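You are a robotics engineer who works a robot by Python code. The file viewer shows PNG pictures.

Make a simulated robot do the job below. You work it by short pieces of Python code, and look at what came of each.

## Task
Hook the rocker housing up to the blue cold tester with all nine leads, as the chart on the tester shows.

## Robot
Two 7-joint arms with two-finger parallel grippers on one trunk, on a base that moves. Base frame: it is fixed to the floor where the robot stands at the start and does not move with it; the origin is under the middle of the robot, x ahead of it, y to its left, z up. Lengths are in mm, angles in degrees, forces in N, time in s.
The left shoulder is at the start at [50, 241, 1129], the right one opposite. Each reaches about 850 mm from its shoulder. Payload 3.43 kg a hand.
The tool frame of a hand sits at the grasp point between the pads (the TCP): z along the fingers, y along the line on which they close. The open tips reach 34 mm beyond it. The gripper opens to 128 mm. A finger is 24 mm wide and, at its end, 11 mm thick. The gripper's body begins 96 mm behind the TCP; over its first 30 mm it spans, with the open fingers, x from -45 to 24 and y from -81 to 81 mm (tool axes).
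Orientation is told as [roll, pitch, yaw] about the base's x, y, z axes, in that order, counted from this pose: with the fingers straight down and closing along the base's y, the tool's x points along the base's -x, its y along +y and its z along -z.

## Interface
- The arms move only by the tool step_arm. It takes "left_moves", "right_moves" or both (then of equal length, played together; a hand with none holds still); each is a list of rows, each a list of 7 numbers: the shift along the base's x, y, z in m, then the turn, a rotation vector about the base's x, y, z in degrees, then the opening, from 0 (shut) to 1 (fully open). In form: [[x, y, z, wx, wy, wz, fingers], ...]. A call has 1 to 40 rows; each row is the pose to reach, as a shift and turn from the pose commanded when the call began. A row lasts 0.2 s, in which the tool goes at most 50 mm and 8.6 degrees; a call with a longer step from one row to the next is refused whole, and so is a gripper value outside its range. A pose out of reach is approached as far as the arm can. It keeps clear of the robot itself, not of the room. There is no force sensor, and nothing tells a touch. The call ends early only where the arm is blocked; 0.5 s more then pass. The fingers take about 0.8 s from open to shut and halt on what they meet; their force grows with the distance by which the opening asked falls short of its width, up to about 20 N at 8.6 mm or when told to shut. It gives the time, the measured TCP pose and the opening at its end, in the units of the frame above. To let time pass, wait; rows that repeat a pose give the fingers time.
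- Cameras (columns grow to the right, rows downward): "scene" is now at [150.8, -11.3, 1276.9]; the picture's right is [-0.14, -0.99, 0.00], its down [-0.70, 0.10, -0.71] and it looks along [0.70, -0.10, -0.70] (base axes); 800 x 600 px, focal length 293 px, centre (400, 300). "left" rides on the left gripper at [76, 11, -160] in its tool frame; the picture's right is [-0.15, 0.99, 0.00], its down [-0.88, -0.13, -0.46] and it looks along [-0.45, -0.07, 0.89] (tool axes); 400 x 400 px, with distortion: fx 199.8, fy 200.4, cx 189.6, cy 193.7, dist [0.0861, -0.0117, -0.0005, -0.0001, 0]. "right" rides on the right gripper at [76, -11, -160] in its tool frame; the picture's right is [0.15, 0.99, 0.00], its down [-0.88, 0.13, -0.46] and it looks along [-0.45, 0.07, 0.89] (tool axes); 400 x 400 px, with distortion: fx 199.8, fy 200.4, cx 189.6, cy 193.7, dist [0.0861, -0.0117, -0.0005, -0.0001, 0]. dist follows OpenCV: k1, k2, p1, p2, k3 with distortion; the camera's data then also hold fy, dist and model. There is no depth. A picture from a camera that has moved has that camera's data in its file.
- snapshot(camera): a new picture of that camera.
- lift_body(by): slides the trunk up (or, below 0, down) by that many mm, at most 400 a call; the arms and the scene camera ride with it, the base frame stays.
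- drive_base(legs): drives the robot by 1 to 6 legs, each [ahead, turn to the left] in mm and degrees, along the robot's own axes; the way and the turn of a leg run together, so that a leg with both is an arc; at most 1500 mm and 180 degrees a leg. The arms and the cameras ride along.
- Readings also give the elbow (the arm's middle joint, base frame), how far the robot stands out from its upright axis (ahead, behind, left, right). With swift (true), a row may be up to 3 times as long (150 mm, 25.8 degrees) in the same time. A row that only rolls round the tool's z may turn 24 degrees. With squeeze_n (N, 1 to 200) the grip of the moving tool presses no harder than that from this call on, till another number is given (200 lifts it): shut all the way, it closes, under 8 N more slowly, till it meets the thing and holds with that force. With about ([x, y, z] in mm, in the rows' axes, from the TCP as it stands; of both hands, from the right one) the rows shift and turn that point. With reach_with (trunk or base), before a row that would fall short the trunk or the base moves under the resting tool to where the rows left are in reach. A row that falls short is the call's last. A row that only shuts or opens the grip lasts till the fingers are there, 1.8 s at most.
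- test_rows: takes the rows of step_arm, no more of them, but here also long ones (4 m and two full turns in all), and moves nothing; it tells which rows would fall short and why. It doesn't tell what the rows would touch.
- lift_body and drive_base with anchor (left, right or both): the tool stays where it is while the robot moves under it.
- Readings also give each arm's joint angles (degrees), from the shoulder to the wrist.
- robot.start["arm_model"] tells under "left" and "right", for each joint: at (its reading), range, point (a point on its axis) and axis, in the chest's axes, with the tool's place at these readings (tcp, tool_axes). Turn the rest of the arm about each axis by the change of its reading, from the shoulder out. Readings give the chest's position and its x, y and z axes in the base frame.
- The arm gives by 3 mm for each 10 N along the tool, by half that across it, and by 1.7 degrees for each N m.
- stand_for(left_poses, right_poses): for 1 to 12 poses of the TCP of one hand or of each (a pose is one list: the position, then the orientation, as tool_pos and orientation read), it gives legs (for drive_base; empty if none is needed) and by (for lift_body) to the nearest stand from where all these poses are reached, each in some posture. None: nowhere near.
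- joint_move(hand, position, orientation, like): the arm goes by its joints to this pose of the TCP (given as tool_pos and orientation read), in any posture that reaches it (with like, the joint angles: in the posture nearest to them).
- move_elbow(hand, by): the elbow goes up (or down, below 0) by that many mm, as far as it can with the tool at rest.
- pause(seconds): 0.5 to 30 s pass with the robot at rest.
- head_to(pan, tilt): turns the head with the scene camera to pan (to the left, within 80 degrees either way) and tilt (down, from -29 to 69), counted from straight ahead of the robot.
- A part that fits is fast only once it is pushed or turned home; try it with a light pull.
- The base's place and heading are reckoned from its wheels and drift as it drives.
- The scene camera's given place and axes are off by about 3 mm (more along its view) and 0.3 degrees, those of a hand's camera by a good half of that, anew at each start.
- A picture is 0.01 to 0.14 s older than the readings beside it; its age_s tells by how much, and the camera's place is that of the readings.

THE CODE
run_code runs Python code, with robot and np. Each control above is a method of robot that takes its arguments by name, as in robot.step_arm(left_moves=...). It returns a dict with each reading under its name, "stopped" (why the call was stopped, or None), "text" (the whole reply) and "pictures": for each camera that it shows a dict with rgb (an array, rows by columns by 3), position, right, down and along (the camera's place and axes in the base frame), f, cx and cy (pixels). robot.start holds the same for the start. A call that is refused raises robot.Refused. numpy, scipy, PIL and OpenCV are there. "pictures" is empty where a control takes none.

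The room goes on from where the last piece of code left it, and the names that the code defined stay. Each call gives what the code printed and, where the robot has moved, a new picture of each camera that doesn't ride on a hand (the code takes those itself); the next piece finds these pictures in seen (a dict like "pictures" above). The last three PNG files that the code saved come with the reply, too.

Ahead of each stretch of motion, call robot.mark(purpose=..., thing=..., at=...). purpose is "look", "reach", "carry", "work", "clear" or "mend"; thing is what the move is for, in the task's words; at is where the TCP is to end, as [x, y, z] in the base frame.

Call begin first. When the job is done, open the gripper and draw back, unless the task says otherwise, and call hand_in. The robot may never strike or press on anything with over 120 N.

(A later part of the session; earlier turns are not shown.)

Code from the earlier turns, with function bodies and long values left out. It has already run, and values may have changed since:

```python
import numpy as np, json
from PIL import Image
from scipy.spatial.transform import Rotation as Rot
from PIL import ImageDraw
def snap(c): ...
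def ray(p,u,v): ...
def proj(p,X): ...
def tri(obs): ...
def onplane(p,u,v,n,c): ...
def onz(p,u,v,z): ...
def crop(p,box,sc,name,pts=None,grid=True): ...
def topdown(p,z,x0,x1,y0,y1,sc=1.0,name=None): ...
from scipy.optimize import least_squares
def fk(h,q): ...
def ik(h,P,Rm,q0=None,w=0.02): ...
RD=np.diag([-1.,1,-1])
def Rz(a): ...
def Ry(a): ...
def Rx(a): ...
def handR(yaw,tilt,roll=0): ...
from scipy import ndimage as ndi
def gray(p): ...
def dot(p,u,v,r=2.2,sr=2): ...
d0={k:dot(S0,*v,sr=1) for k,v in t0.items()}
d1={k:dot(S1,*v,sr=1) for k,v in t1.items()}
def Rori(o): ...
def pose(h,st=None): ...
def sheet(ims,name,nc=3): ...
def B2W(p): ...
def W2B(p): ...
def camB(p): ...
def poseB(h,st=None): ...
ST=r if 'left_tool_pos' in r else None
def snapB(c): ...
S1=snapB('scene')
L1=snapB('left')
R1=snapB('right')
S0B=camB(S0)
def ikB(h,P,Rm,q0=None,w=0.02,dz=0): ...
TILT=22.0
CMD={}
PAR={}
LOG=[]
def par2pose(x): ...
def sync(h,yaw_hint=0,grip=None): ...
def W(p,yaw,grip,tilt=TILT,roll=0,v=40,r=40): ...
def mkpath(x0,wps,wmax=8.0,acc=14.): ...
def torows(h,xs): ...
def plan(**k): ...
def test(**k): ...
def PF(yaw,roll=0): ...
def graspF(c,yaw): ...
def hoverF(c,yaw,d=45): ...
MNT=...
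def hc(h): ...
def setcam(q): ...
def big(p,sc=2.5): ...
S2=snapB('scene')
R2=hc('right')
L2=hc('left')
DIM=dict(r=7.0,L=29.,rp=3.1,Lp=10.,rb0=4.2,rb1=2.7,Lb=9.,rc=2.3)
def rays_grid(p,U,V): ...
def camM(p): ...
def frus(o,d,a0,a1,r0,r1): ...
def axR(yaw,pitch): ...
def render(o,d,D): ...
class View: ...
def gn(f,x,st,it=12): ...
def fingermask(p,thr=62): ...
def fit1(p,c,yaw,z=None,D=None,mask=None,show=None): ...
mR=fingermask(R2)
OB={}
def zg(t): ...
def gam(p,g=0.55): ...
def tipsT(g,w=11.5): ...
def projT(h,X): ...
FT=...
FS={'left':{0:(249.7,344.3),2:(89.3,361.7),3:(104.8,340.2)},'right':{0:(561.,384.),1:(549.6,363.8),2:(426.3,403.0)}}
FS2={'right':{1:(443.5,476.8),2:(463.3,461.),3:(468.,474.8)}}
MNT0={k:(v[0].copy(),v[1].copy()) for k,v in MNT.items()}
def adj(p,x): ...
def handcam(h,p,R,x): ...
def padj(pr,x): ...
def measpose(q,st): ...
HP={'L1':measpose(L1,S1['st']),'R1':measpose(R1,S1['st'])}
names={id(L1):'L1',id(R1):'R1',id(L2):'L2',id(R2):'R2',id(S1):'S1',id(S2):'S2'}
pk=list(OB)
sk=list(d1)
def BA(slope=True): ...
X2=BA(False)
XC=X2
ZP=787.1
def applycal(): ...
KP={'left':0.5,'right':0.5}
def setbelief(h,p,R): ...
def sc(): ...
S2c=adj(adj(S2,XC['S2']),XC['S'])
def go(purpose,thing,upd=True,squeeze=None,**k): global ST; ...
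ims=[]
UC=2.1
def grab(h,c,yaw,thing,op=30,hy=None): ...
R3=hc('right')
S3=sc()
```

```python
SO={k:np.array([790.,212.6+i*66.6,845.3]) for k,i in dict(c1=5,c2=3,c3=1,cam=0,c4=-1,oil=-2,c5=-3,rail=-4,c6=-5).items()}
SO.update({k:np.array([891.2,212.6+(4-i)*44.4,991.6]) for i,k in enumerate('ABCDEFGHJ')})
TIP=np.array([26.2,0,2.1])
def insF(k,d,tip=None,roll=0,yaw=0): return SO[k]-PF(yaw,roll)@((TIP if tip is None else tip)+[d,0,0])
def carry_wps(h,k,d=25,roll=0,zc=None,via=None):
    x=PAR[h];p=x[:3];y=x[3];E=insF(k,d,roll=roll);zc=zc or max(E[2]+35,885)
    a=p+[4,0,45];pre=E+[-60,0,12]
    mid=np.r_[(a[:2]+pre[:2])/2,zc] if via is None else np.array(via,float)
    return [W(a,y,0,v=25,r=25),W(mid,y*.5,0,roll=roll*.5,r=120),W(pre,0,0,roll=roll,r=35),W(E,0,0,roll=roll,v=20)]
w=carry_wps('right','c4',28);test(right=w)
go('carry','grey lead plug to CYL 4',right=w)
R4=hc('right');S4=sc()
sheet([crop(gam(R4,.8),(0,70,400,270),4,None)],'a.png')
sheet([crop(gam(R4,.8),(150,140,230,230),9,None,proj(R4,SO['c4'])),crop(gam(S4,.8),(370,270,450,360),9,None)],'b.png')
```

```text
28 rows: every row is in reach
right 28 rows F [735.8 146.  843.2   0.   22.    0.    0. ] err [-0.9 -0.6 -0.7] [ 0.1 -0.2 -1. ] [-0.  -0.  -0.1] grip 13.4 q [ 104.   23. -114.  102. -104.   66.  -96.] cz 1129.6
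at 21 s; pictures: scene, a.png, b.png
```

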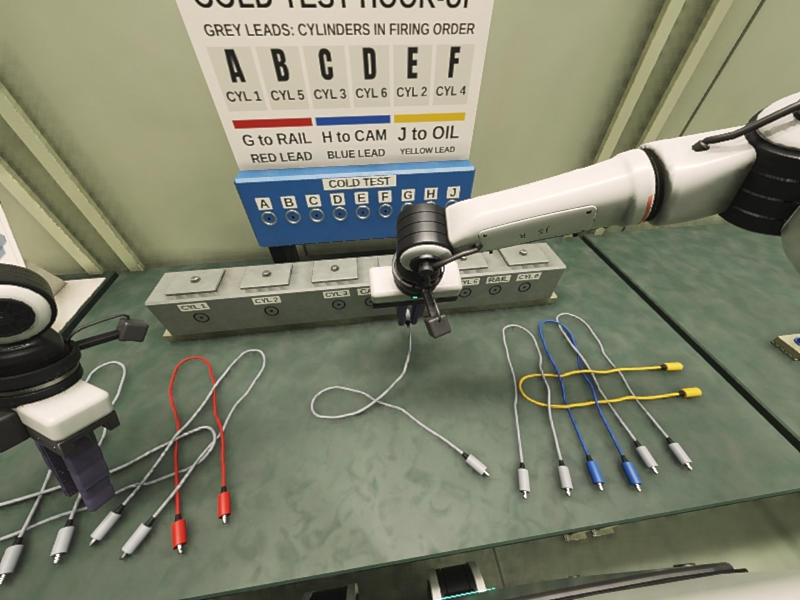

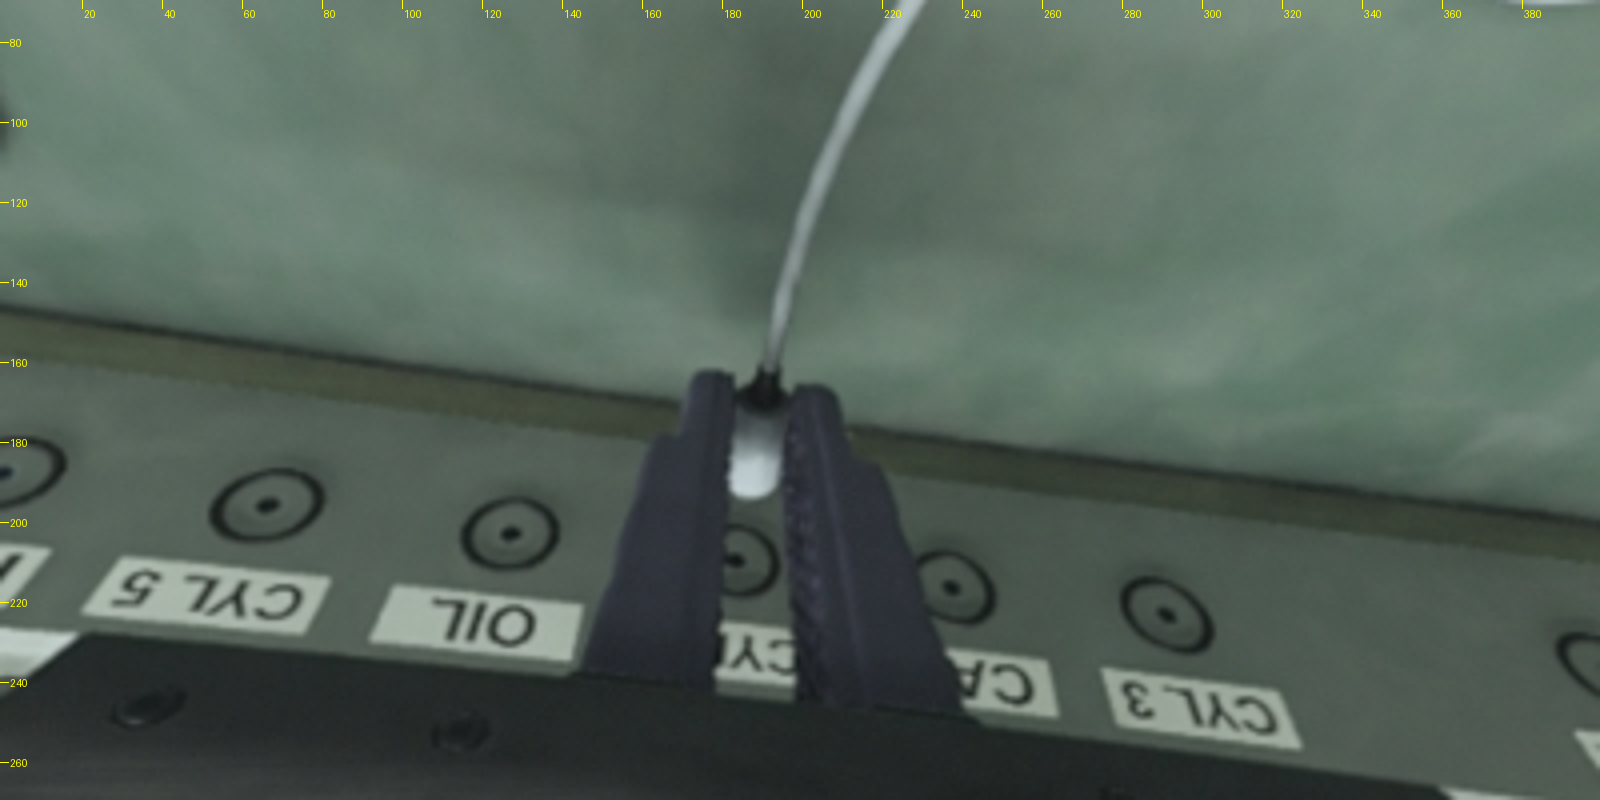

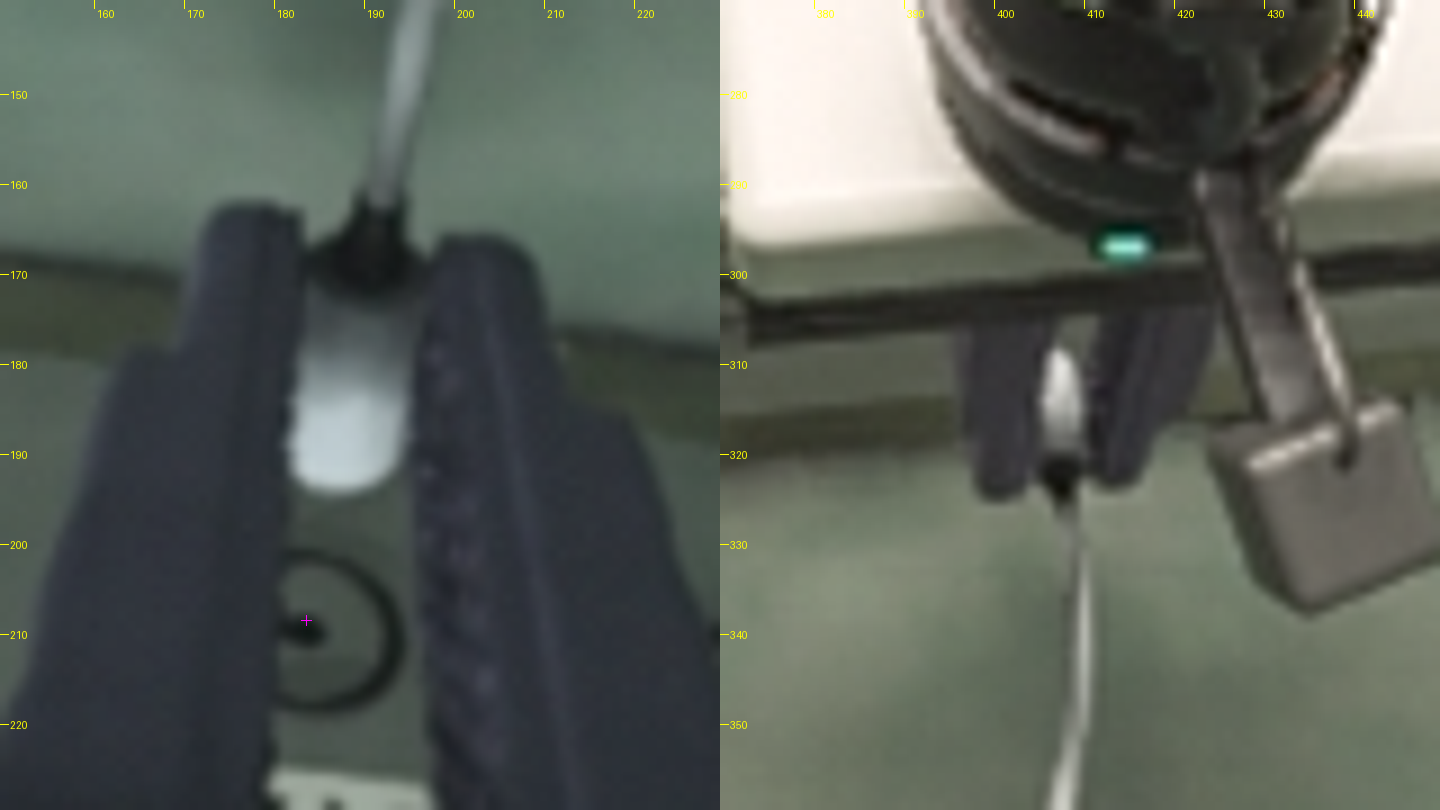

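```python
HK=['c1','c2','c3','cam','c4','oil','c5','rail','c6'];TK=list('ABCDEFGHJ')
IDX=dict(c1=5,c2=3,c3=1,cam=0,c4=-1,oil=-2,c5=-3,rail=-4,c6=-5);IDX.update({k:4-i for i,k in enumerate(TK)})
def dot2(p,u,v,sr=2):
    g=gray(p);H,Wd=g.shape
    if not(6<u<Wd-7 and 6<v<H-7): return None
    gs=ndi.gaussian_filter(g,0.8);u0,v0=int(round(u)),int(round(v));w=gs[v0-sr:v0+sr+1,u0-sr:u0+sr+1];j,i=np.unravel_index(w.argmin(),w.shape);u0+=i-sr;v0+=j-sr
    r=2.3 if p['name']=='scene' else 3.8;R=4;V,U=np.mgrid[v0-R:v0+R+1,u0-R:u0+R+1];m=((U-u0)**2+(V-v0)**2<=(r+.5)**2)&(U>=0)&(U<Wd)&(V>=0)&(V<H)
    U,V=U[m],V[m];z=g[V,U]
    def f(x):
        a,b=U-x[0],V-x[1];return x[3]+x[7]*a+x[8]*b-x[4]*np.exp(-((a/x[2])**2+(b/x[5])**2+2*x[6]*a*b/x[2]/x[5])/2)-z
    lo=[u0-2,v0-2,.5,0,0,.5,-.7,-3,-3];hi=[u0+2,v0+2,3,300,300,3,.7,3,3]
    rs=least_squares(f,[u0,v0,1.2,np.median(z),np.median(z)-z.min()+.1,1.2,0,0,0],bounds=(lo,hi));x=rs.x;e=np.sqrt(np.mean(rs.fun**2))
    ok=x[4]>0.3*x[3] and e<0.09*x[4] and max(x[2],x[5])<2.6 and x[3]>40
    return x[:2] if ok else None
def dots(p,keys,sr=2,skip=()):
    o={}
    for k in keys:
        if k in skip or (SO[k]-p['position'])@p['along']<30: continue
        uv=proj(p,SO[k]);d=dot2(p,*uv,sr)
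        if d is not None: o[k]=d
    return o
SOBS=[]
def addobs(p,keys,sr=2,skip=(),show=True):
    o=dots(p,keys,sr,skip);SOBS.append((p,o))
    if show: print(p['name'],{k:tuple(np.round(v-proj(p,SO[k]),1).tolist()) for k,v in o.items()})
    return o
addobs(S2c,HK+TK,1);addobs(S3,HK+TK,1);addobs(S4,HK+TK,1);addobs(R4,HK,3,skip=['c4'])
crop(S4,(430,255,570,315),10,'a.png',proj(S4,[SO[k] for k in HK]));
```

```text
scene {'c1': (0.3, 0.1), 'c2': (0.4, 0.1), 'c3': (0.3, -0.1), 'cam': (0.4, -0.2), 'c4': (0.4, -0.2), 'rail': (-1.3, -3.1), 'A': (0.4, 0.1), 'B': (0.2, 0.1), 'C': (0.3, -0.1), 'D': (0.2, 0.1), 'E': (0.3, -0.1), 'F': (0.2, 0.1), 'G': (0.2, -0.0), 'H': (0.3, 0.1), 'J': (0.3, 0.0)}
scene {'c1': (0.2, 0.1), 'c2': (0.1, -0.1), 'c3': (0.2, -0.1), 'cam': (0.1, -0.1), 'c4': (0.1, -0.1), 'oil': (0.0, -0.2), 'A': (0.1, 0.1), 'B': (0.1, -0.1), 'C': (0.2, 0.1), 'D': (0.1, -0.2), 'E': (0.1, -0.0), 'F': (0.2, -0.2), 'G': (0.2, 0.0), 'H': (0.1, -0.1), 'J': (0.1, -0.0)}
scene {'c1': (0.1, 0.1), 'c2': (0.1, -0.1), 'c3': (0.1, -0.1), 'c5': (-0.0, -0.2), 'rail': (-0.1, -0.2), 'c6': (-0.1, -0.4), 'A': (0.2, 0.2), 'B': (0.2, 0.0), 'C': (0.1, 0.0), 'D': (0.1, -0.1), 'E': (0.1, 0.1), 'F': (0.2, -0.2)}
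right {'c3': (1.6, 1.3), 'cam': (0.6, 1.3), 'oil': (-0.9, 1.4), 'c5': (-1.8, 1.5)}
at 21 s; pictures: a.png
```

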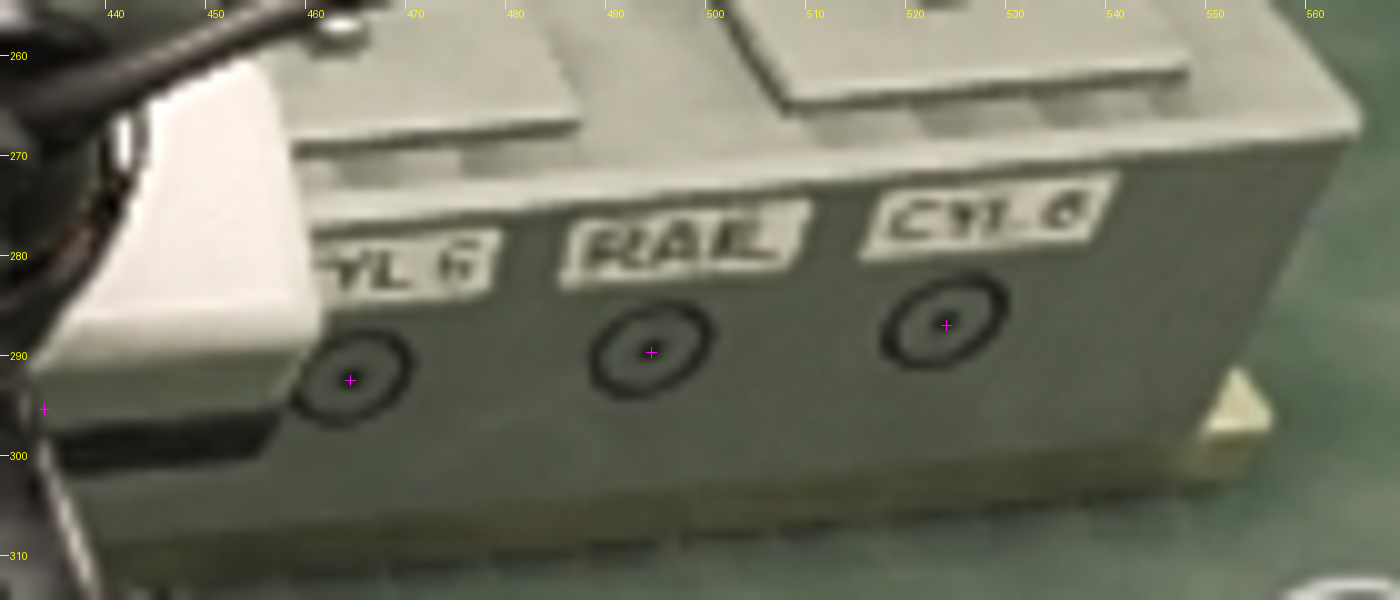

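```python
SOBS[0][1].pop('rail',None)
GEO=np.array([790,212.6,845.3,66.6,891.2,212.6,991.6,44.4,0.,0.])
def sockpos(g,k):
    o=g[:4] if k in HK else g[4:8];d=IDX[k]*o[3];y=np.radians(g[8] if k in HK else g[8]+g[9])
    return np.array([o[0]-d*np.sin(y),o[1]+d*np.cos(y),o[2]])
SOBS.append((dict(adj(S0B,XC['S']),name='scene',far=True),d0))
def solve(cur=None,verbose=True,maxn=14):
    global GEO
    hands=[o for o in SOBS if o[0]['name']!='scene' and len(o[1])>=1]
    if len(hands)>maxn:
        keep=[];
        for h in('left','right'):
            for ks in(HK,TK): keep+=[o for o in hands if o[0]['name']==h and next(iter(o[1])) in ks and len(o[1])>=3][-4:]
        hands=keep+[o for o in hands if o[0] is cur and not any(o is k for k in keep)]
    obs=[o for o in SOBS if o[0]['name']=='scene'][:6]+hands
    n0=10+18;x0=np.r_[GEO,np.zeros(18+6*len(obs))]
    def cam(x,i):
        p=obs[i][0];d=x[n0+6*i:n0+6*i+6]
        if p['name']=='scene':
            q=adj(p,x[10:16]);Rr=Rot.from_rotvec(np.radians(d[3:])).as_matrix();c=np.array([209,220,1129.])
            return dict(q,position=c+Rr@(q['position']-c)+d[:3],right=Rr@q['right'],down=Rr@q['down'],along=Rr@q['along'])
        P,R=padj(p['cmd'],d);m,A=MNT[p['name']];M=R@A.T
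        return adj(dict(p,position=P+R@m,right=M[:,0],down=M[:,1],along=M[:,2]),x[16:22] if p['name']=='left' else x[22:28])
    def f(x):
        r=[x[8:10]/[1,.3],x[10:16]/[.9,.9,.9,.1,.1,.1],x[16:22]/[.3,.3,.65,.1,.1,.08],x[22:28]/[.3,.3,.65,.1,.1,.08]]
        for i,(p,o) in enumerate(obs):
            r.append(x[n0+6*i:n0+6*i+6]/([5,5,.7,.08,.08,.6] if p.get('far') else [.6,.6,.6,.05,.05,.05] if p['name']=='scene' else [.5,.5,.5,.13,.13,.13]))
            r.append(((np.atleast_2d(proj(cam(x,i),[sockpos(x,k) for k in o]))-np.array(list(o.values())))/.13).ravel())
        return np.concatenate(r)
    res=least_squares(f,x0,loss='soft_l1',f_scale=2,max_nfev=25);x=res.x;GEO=x[:10].copy();sd=np.sqrt(np.diag(np.linalg.inv(res.jac.T@res.jac)))
    for k in SO: SO[k]=sockpos(GEO,k)
    if verbose: print('GEO',np.round(GEO,2),'sd',np.round(sd[:8],2),'cost',round(res.cost,1),'n',len(res.fun));print(' cal',np.round(x[10:28],2))
    for i,(p,o) in enumerate(obs):
        if p is cur:
            d=x[n0+6*i:n0+6*i+6];print(' pose corr',np.round(d,2),'res',{k:tuple(np.round(v-proj(cam(x,i),SO[k]),1).tolist()) for k,v in o.items()})
            return padj(p['cmd'],d),cam(x,i)
pr,c4cam=solve(R4)
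def inhand_profile(q,ls=(-1.5,-.75,0,.75,1.5),u=UC):
    h=q['name'];Rp=RD.T@Ry(TILT);aa=np.arange(-40,40,.25)   # plug frame -> tool
    prof=[]
    for l in ls:
        uv=projT(h,np.array([0,0,34])+np.stack([aa,np.full_like(aa,l),np.full_like(aa,u)],1)@Rp.T)
        prof.append(ndi.map_coordinates(q['rgb'].astype(float).max(2),[uv[:,1],uv[:,0]],order=3))
    return aa,np.mean(prof,0)
def plotprof(prs,name):
    im=Image.new('RGB',(1300,540),'white');d=ImageDraw.Draw(im)
    for a in range(-40,41,5): d.line([650+a*16,0,650+a*16,520],fill=(220,220,220));d.text((650+a*16,522),str(a),fill=0)
    for (aa,pf),c in zip(prs,['red','blue','green','black']): d.line(list(zip(650+aa*16,515-pf*2)),fill=c)
    im.save(name)
plotprof([inhand_profile(R3),inhand_profile(R4)],'a.png')
```

```text
GEO [786.3  211.78 849.76  65.95 885.52 211.8  995.    43.91   0.1   -0.04] sd [1.21 0.68 1.09 0.23 1.7  0.75 0.9  0.16] cost 20.3 n 170
 cal [ 0.32 -0.27 -0.05  0.01  0.   -0.01 -0.    0.    0.   -0.    0.    0.    0.04 -0.02  0.05  0.01 -0.01  0.02]
 pose corr [-0.03  0.1  -0.07  0.01  0.01 -0.05] res {'c3': (0.1, 0.0), 'cam': (-0.1, -0.0), 'oil': (0.0, -0.0), 'c5': (0.0, 0.0)}
at 21 s; pictures: a.png
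```

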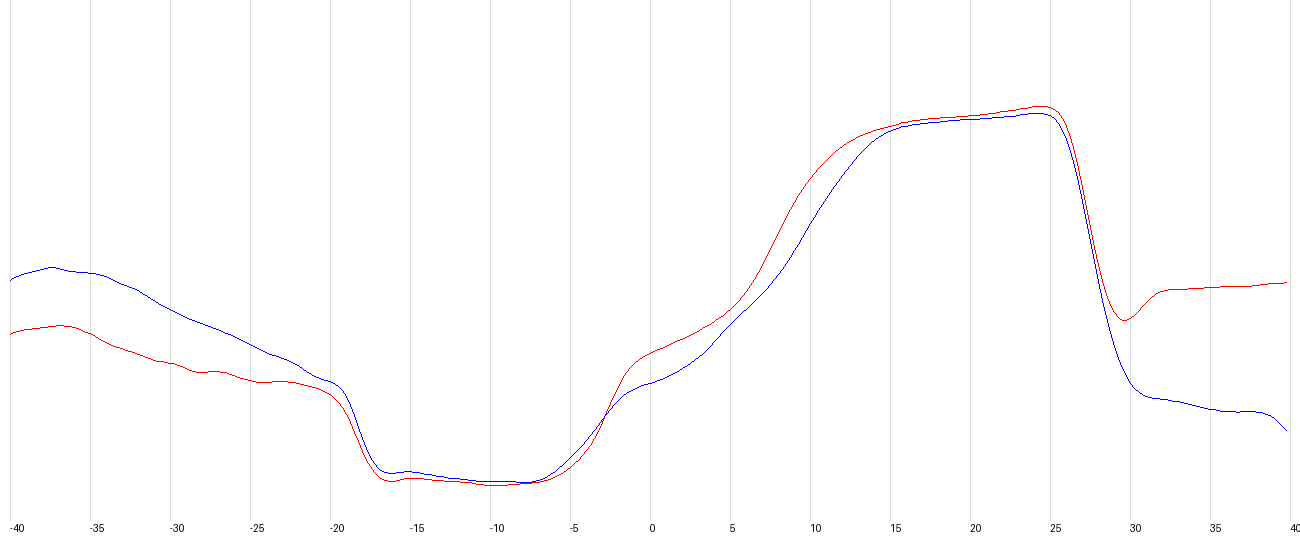

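```python
setbelief('right',*pr);TIP=np.array([28.,0,2.5])
def handpose(q,keys,skip=(),sr=3):
    o=dots(q,keys,sr,skip);h=q['name'];m,A=MNT[h]
    def cam(d):
        P,R=padj(q['cmd'],d);M=R@A.T;return dict(q,position=P+R@m,right=M[:,0],down=M[:,1],along=M[:,2])
    if not o: return None
    f=lambda d:np.r_[((np.atleast_2d(proj(cam(d),[SO[k] for k in o]))-np.array(list(o.values())))/.13).ravel(),d/[2,2,2,.4,.4,.4]]
    rs=least_squares(f,np.zeros(6),loss='soft_l1',f_scale=2);P,R=padj(q['cmd'],rs.x)
    print('  cam dev',np.round(rs.x,2),'F dev',np.round(P+34*R[:,2]-q['par'][:3],2),list(o),'cost',round(rs.cost,1));return P,R
def edges(q):
    aa,pf=inhand_profile(q);g=np.gradient(ndi.gaussian_filter1d(pf,2))
    def pk(lo,hi):
        m=np.where((aa>lo)&(aa<hi))[0];i=m[g[m].argmin()];return aa[i]+.25*.5*(g[i-1]-g[i+1])/(g[i-1]-2*g[i]+g[i+1])
    return np.round([pk(-28,-10),pk(18,36)],2)
print(edges(R3),edges(R4))
go('work','grey lead plug into CYL 4',upd=False,right=[W(insF('c4',8),0,0,v=12,r=5),W(insF('c4',-4),0,0,v=4)])
R5=hc('right');handpose(R5,HK,['c4']);print(edges(R5))
sheet([crop(gam(q,.8),(150,140,230,230),9,None) for q in(R4,R5)],'b.png')
```

```text
[-18.37  27.34] [-18.26  27.51]
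right 5 rows F [762.4 145.8 847.3   0.   22.    0.    0. ] err [-1.6  0.2 -0.3] [-0.2  0.4 -0.4] [-0.1  0.3 -0.2] grip 13.5 q [ 104.   22. -113.   96. -101.   66. -101.] cz 1129.6
  cam dev [-1.12  0.4  -0.56 -0.07  0.04 -0.16] F dev [-1.14  0.33 -0.56] ['c3', 'cam', 'oil', 'c5'] cost 0.5
[-18.2   27.55]
at 23 s; pictures: scene, b.png
```

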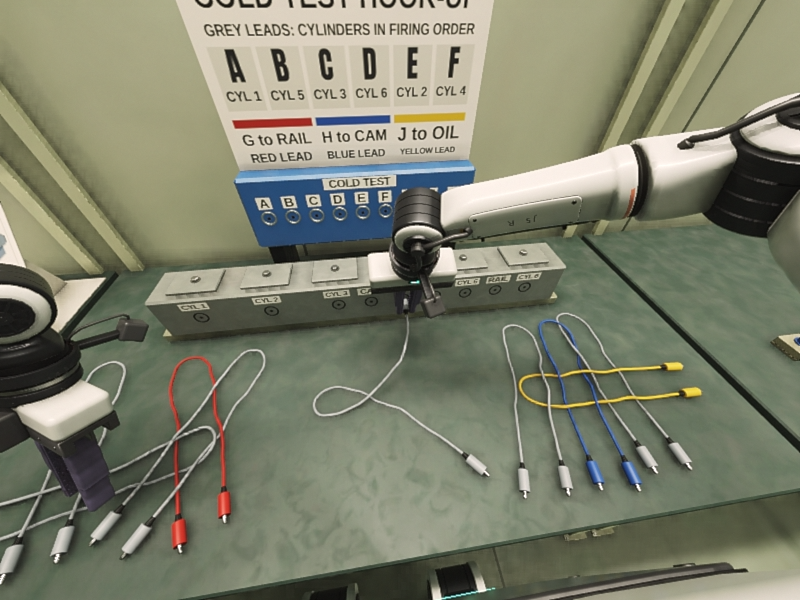

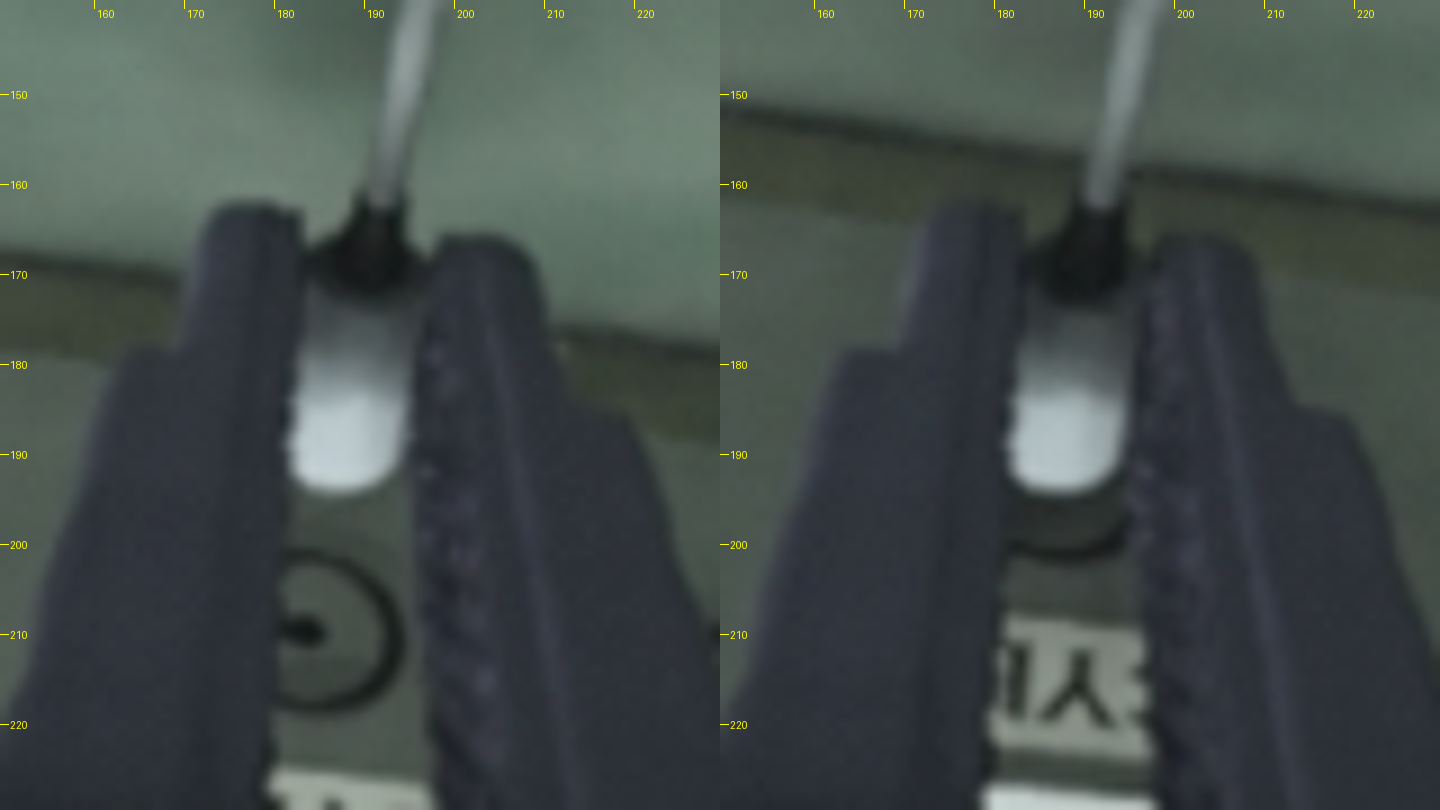

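```python
go('work','grey lead plug into CYL 4',upd=False,right=[W(insF('c4',-8),0,0,v=3)])
R6=hc('right');handpose(R6,HK,['c4']);print(edges(R6))
sheet([crop(gam(q,.8),(150,140,230,230),9,None) for q in(R5,R6)],'b.png')
```

```text
right 2 rows F [766.4 145.8 847.3   0.   22.    0.    0. ] err [-3.2  0.4  0.5] [-3.5 -0.8 -0.9] [-0.2  0.5  0. ] grip 13.4 q [ 103.   22. -113.   95. -101.   65. -102.] cz 1129.6
  cam dev [-2.85  0.18 -0.48 -0.05  0.06  0.05] F dev [-2.88  0.16 -0.49] ['c3', 'cam', 'oil', 'c5'] cost 1.5
[-18.26  27.55]
at 23 s; pictures: scene, b.png
```

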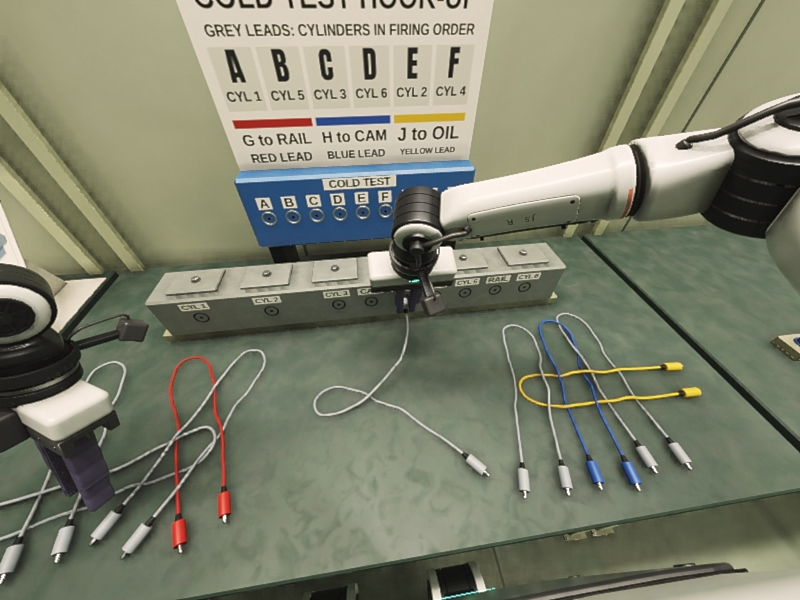

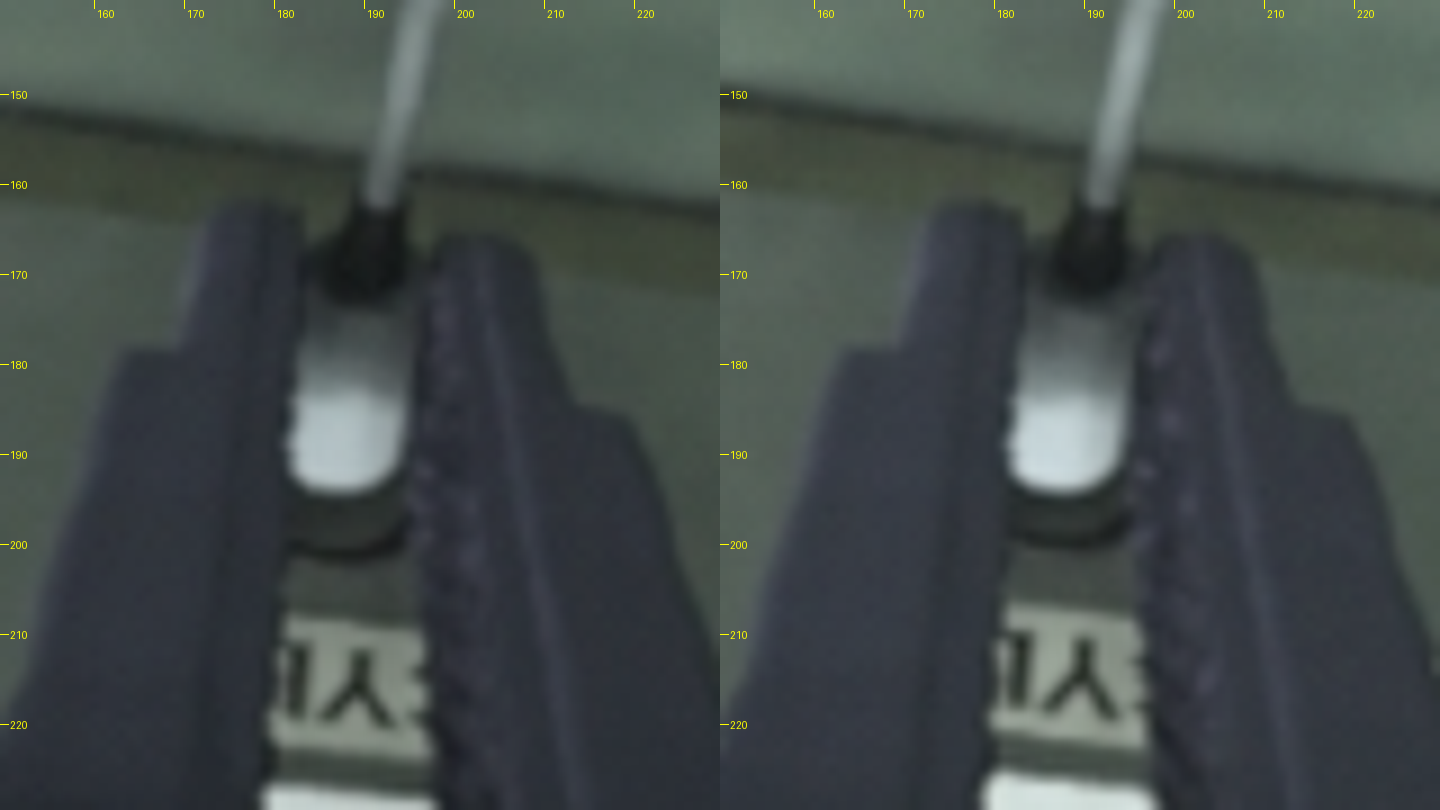

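```python
go('work','grey lead plug into CYL 4',upd=False,right=[W(insF('c4',-12),0,0,v=3)])
R7=hc('right');handpose(R7,HK,['c4']);print(edges(R7))
sheet([crop(gam(q,.8),(150,140,230,230),9,None) for q in(R6,R7)],'b.png')
```

```text
right 2 rows F [770.4 145.8 847.3   0.   22.    0.    0. ] err [-4.6 -0.2 -0.3] [-4.7  0.3 -0.1] [-0.1  0.7  0.1] grip 13.4 q [ 103.   21. -113.   94. -100.   66. -103.] cz 1129.2
  cam dev [-5.22  0.19 -0.58 -0.1   0.08  0.07] F dev [-5.26  0.15 -0.6 ] ['c3', 'cam', 'oil', 'c5'] cost 3.0
[-18.26  27.59]
at 24 s; pictures: scene, b.png
```

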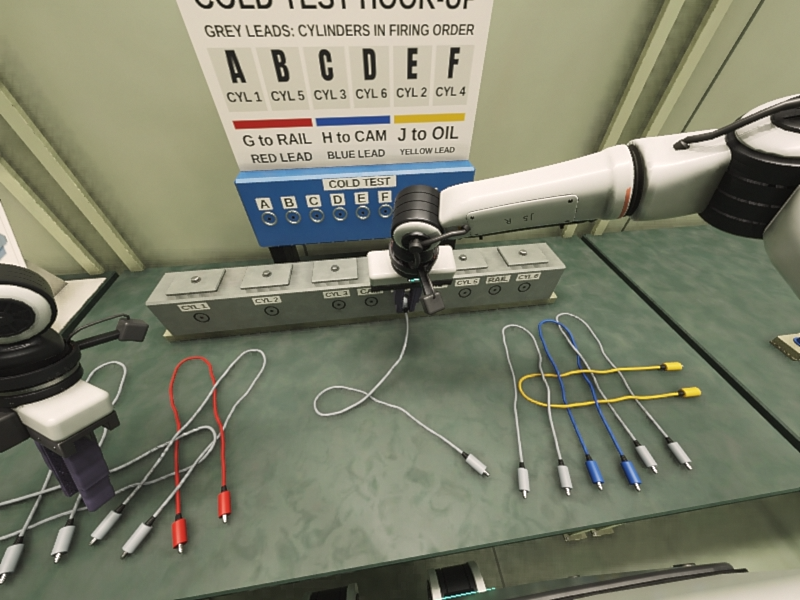

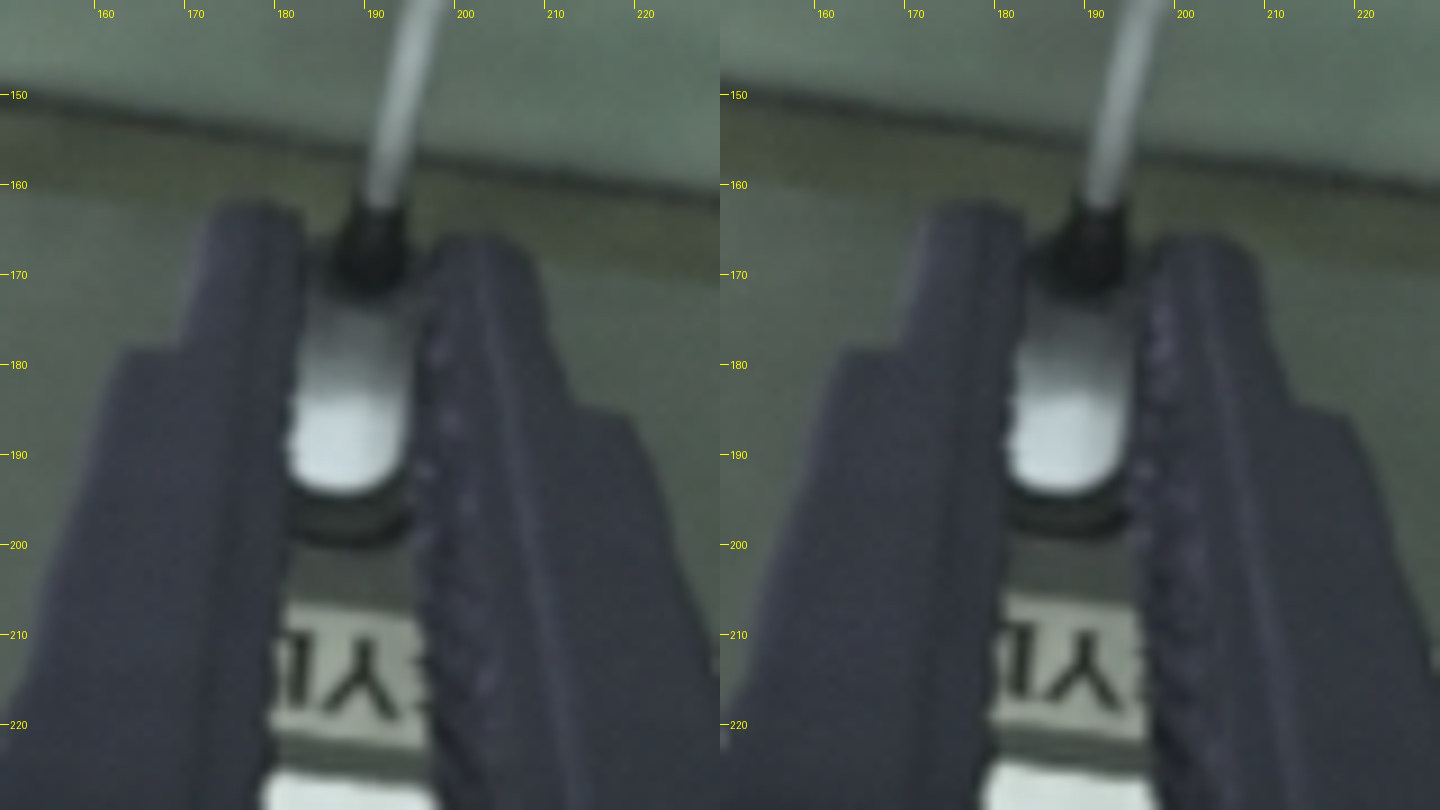

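```python
def inhand_profile(q,ls=(-1.5,-.75,0,.75,1.5),u=2.1):
    h=q['name'];Rp=RD.T@Ry(TILT);aa=np.arange(-40,80,.25);prof=[]
    for l in ls:
        uv=projT(h,np.array([0,0,34])+np.stack([aa,np.full_like(aa,l),np.full_like(aa,u)],1)@Rp.T)
        prof.append(ndi.map_coordinates(q['rgb'].astype(float).max(2),[uv[:,1],uv[:,0]],order=3))
    return aa,np.mean(prof,0)
def plotprof(prs,name,lo=-40,hi=80):
    im=Image.new('RGB',(1300,540),'white');d=ImageDraw.Draw(im);k=1300/(hi-lo)
    for a in range(lo,hi+1,5): d.line([(a-lo)*k,0,(a-lo)*k,520],fill=(220,220,220));d.text(((a-lo)*k,522),str(a),fill=0)
    for (aa,pf),c in zip(prs,['red','blue','green','black','orange']): d.line(list(zip((aa-lo)*k,515-pf*2)),fill=c)
    im.save(name)
plotprof([inhand_profile(q) for q in (R4,R5,R6,R7)],'a.png',20,80)
S7=sc();a=dots(S4,HK+TK,1);b=dots(S7,HK+TK,1);print({k:np.round(b[k]-a[k],2) for k in a if k in b},S7['position']-S4['position'])
Rp=RD.T@Ry(TILT);print(Rp.T@(MNT['right'][0]-[0,0,34]),Rp.T@(MNT['left'][0]-[0,0,34]))
for l in LOG[-4:]: print(l[5]['t'],l[5]['chest position'],l[5]['right_joint angles'],l[5]['robot x, y, heading'])
crop(gam(R7,.7),(20,150,340,240),5,'b.png');
```

```text
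{'c1': array([ 0.25, -0.02]), 'c2': array([ 0.15, -0.01]), 'c3': array([0.09, 0.02]), 'c5': array([-0.13, -0.01]), 'rail': array([-0.1 , -0.12]), 'c6': array([-0.28, -0.03]), 'A': array([ 0.19, -0.03]), 'B': array([0.07, 0.22]), 'C': array([0.14, 0.2 ]), 'D': array([0.15, 0.24]), 'E': array([0.04, 0.1 ]), 'F': array([-0.1 ,  0.31])} [-1.356 -0.033  0.202]
[-141.973  -11.515  149.4  ] [-144.849   10.787  152.175]
21.2 [265.7, 145.1, 1129.6] [104.3, 23.1, -113.8, 102.5, -103.8, 65.9, -95.6] [268.2, 142.8, -18.1]
22.7 [265.6, 145.2, 1129.6] [103.5, 21.8, -112.9, 96.0, -101.3, 65.5, -101.3] [268.2, 142.9, -18.1]
23.4 [265.2, 145.4, 1129.6] [103.3, 21.6, -112.8, 95.2, -100.9, 65.4, -102.2] [268.1, 142.9, -18.1]
24.0 [264.2, 144.5, 1129.2] [103.1, 21.4, -112.7, 94.4, -100.5, 65.5, -103.0] [268.1, 142.9, -18.1]
at 24 s; pictures: a.png, b.png
```

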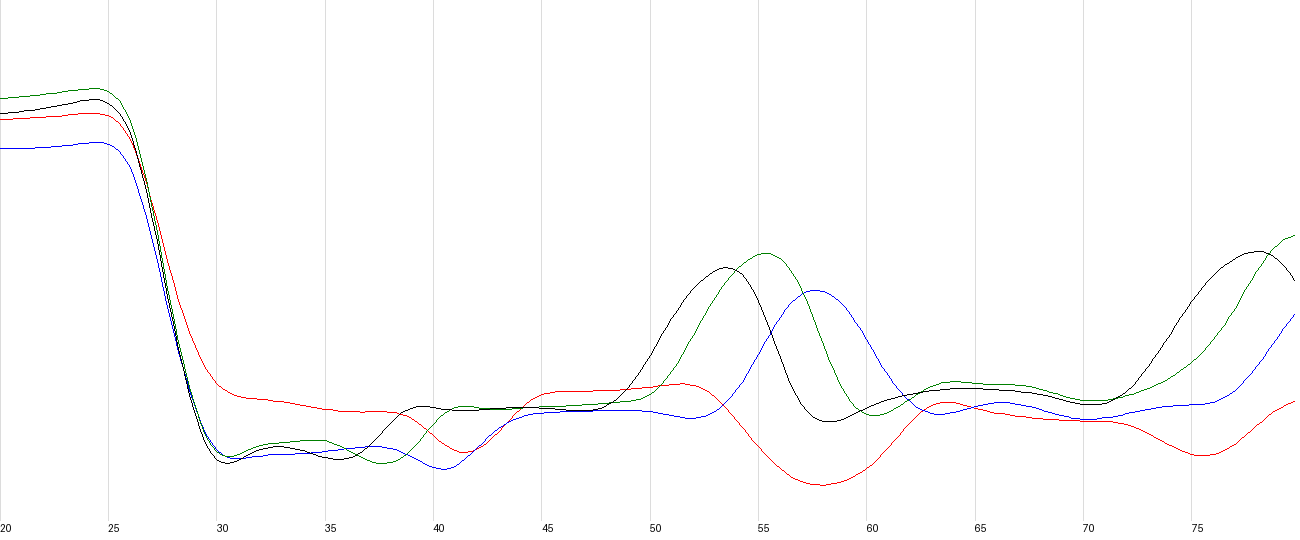

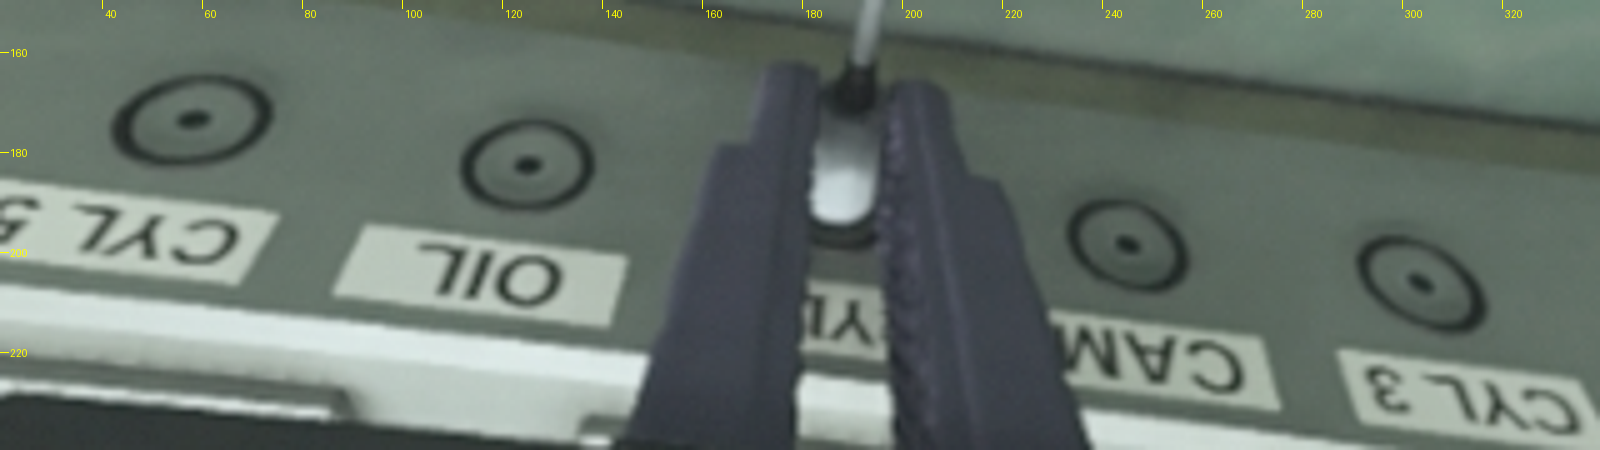

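```python
go('work','grey lead plug into CYL 4',upd=False,right=[W(insF('c4',-16),0,0,v=3)])
R8=hc('right');handpose(R8,HK,['c4']);print(edges(R8),ST['chest position'])
plotprof([inhand_profile(q) for q in (R5,R6,R7,R8)],'a.png',20,80)
sheet([crop(gam(q,.8),(150,140,230,230),9,None) for q in(R7,R8)],'b.png')
```

```text
right 2 rows F [774.4 145.8 847.3   0.   22.    0.    0. ] err [-4.5  0.5  0.2] [-3.9  1.  -0.7] [-0.1  0.7  0.1] grip 13.4 q [ 103.   21. -113.   94. -100.   65. -104.] cz 1129.1
  cam dev [-5.16  0.36 -0.66 -0.19  0.08 -0.03] F dev [-5.21  0.25 -0.68] ['c3', 'cam', 'oil', 'c5'] cost 2.9
[-18.24  27.44] [264.3, 144.5, 1129.1]
at 25 s; pictures: scene, a.png, b.png
```

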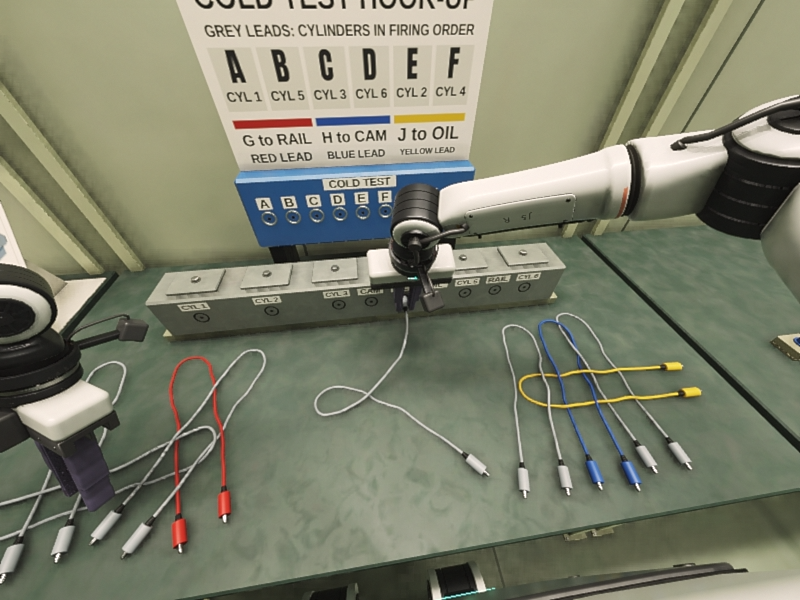

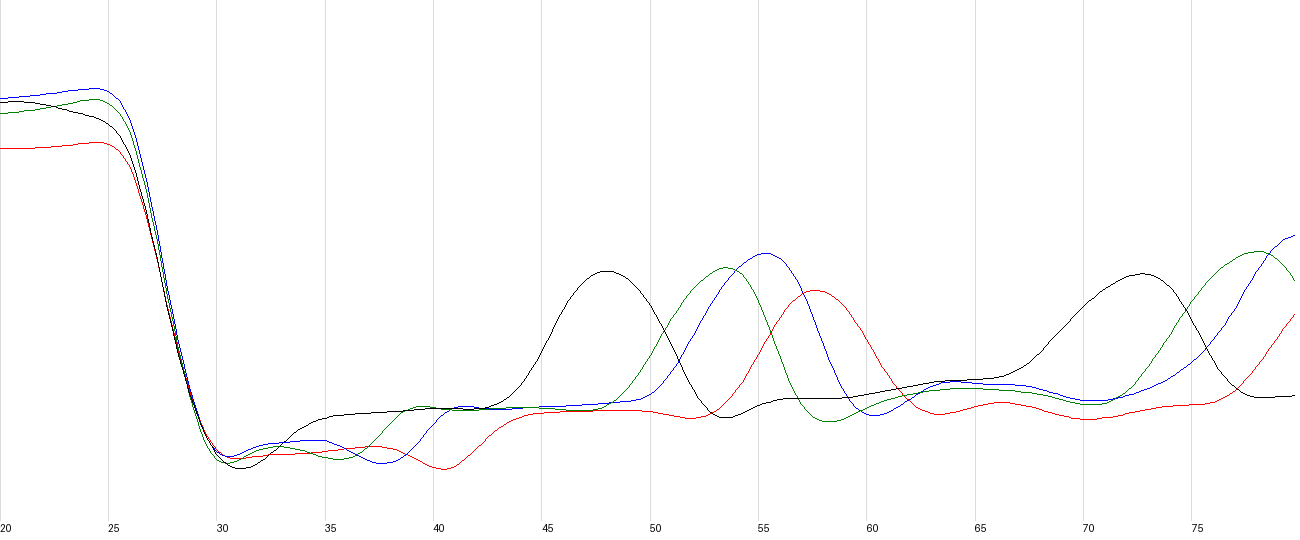

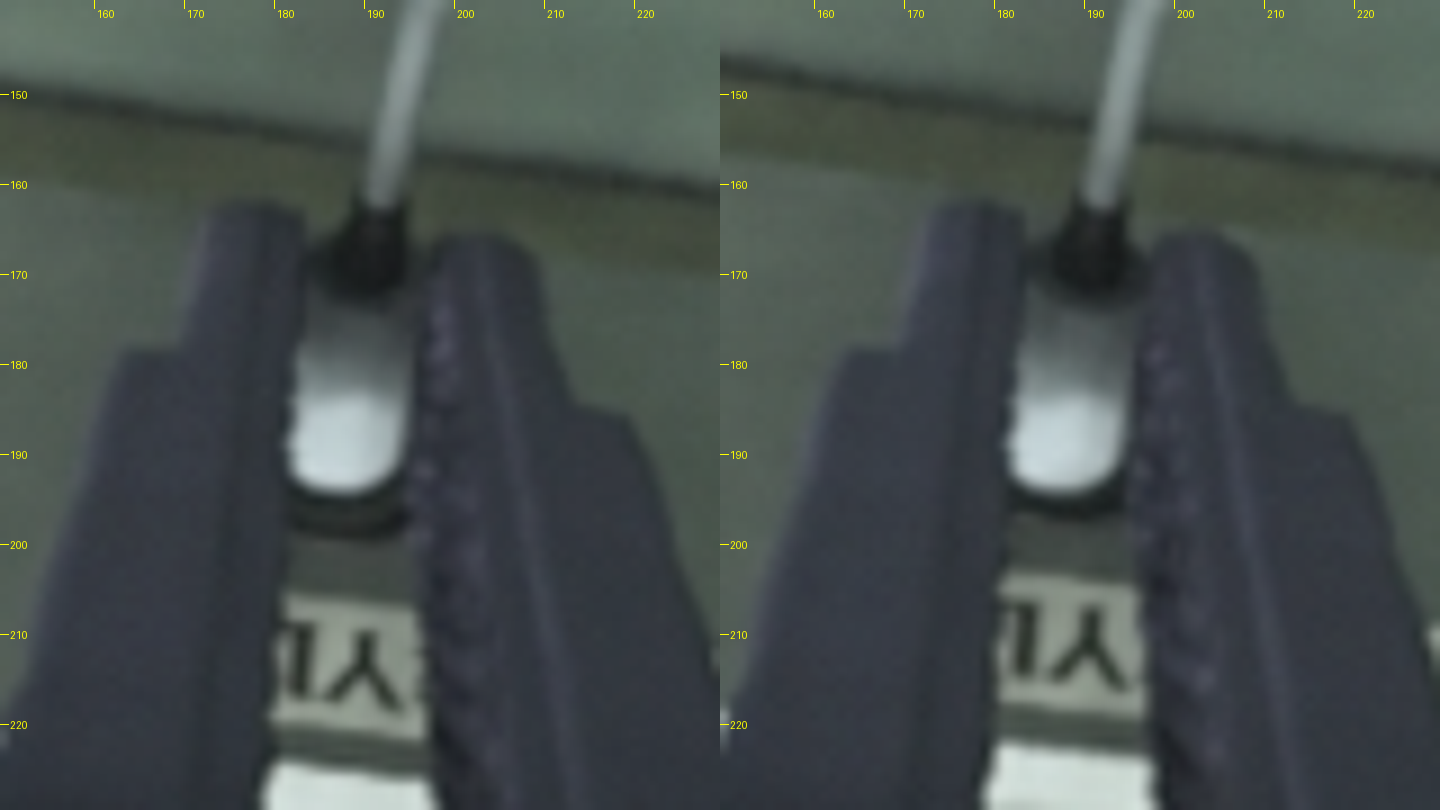

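```python
go('work','grey lead plug into CYL 4',upd=False,right=[W(insF('c4',-18),0,0,v=3)])
R9=hc('right');handpose(R9,HK,['c4']);print(edges(R9),ST['chest position'])
plotprof([inhand_profile(q) for q in (R7,R8,R9)],'a.png',20,80)
```

```text
right 1 rows F [776.4 145.8 847.3   0.   22.    0.    0. ] err [-6.4  0.6  0.2] [-6.4  0.8  0.5] [-0.3  0.9 -0. ] grip 13.4 q [ 103.   21. -113.   93. -100.   66. -104.] cz 1129.2
[-18.44  27.47] [263.5, 145.1, 1129.2]
at 25 s; pictures: scene, a.png
```

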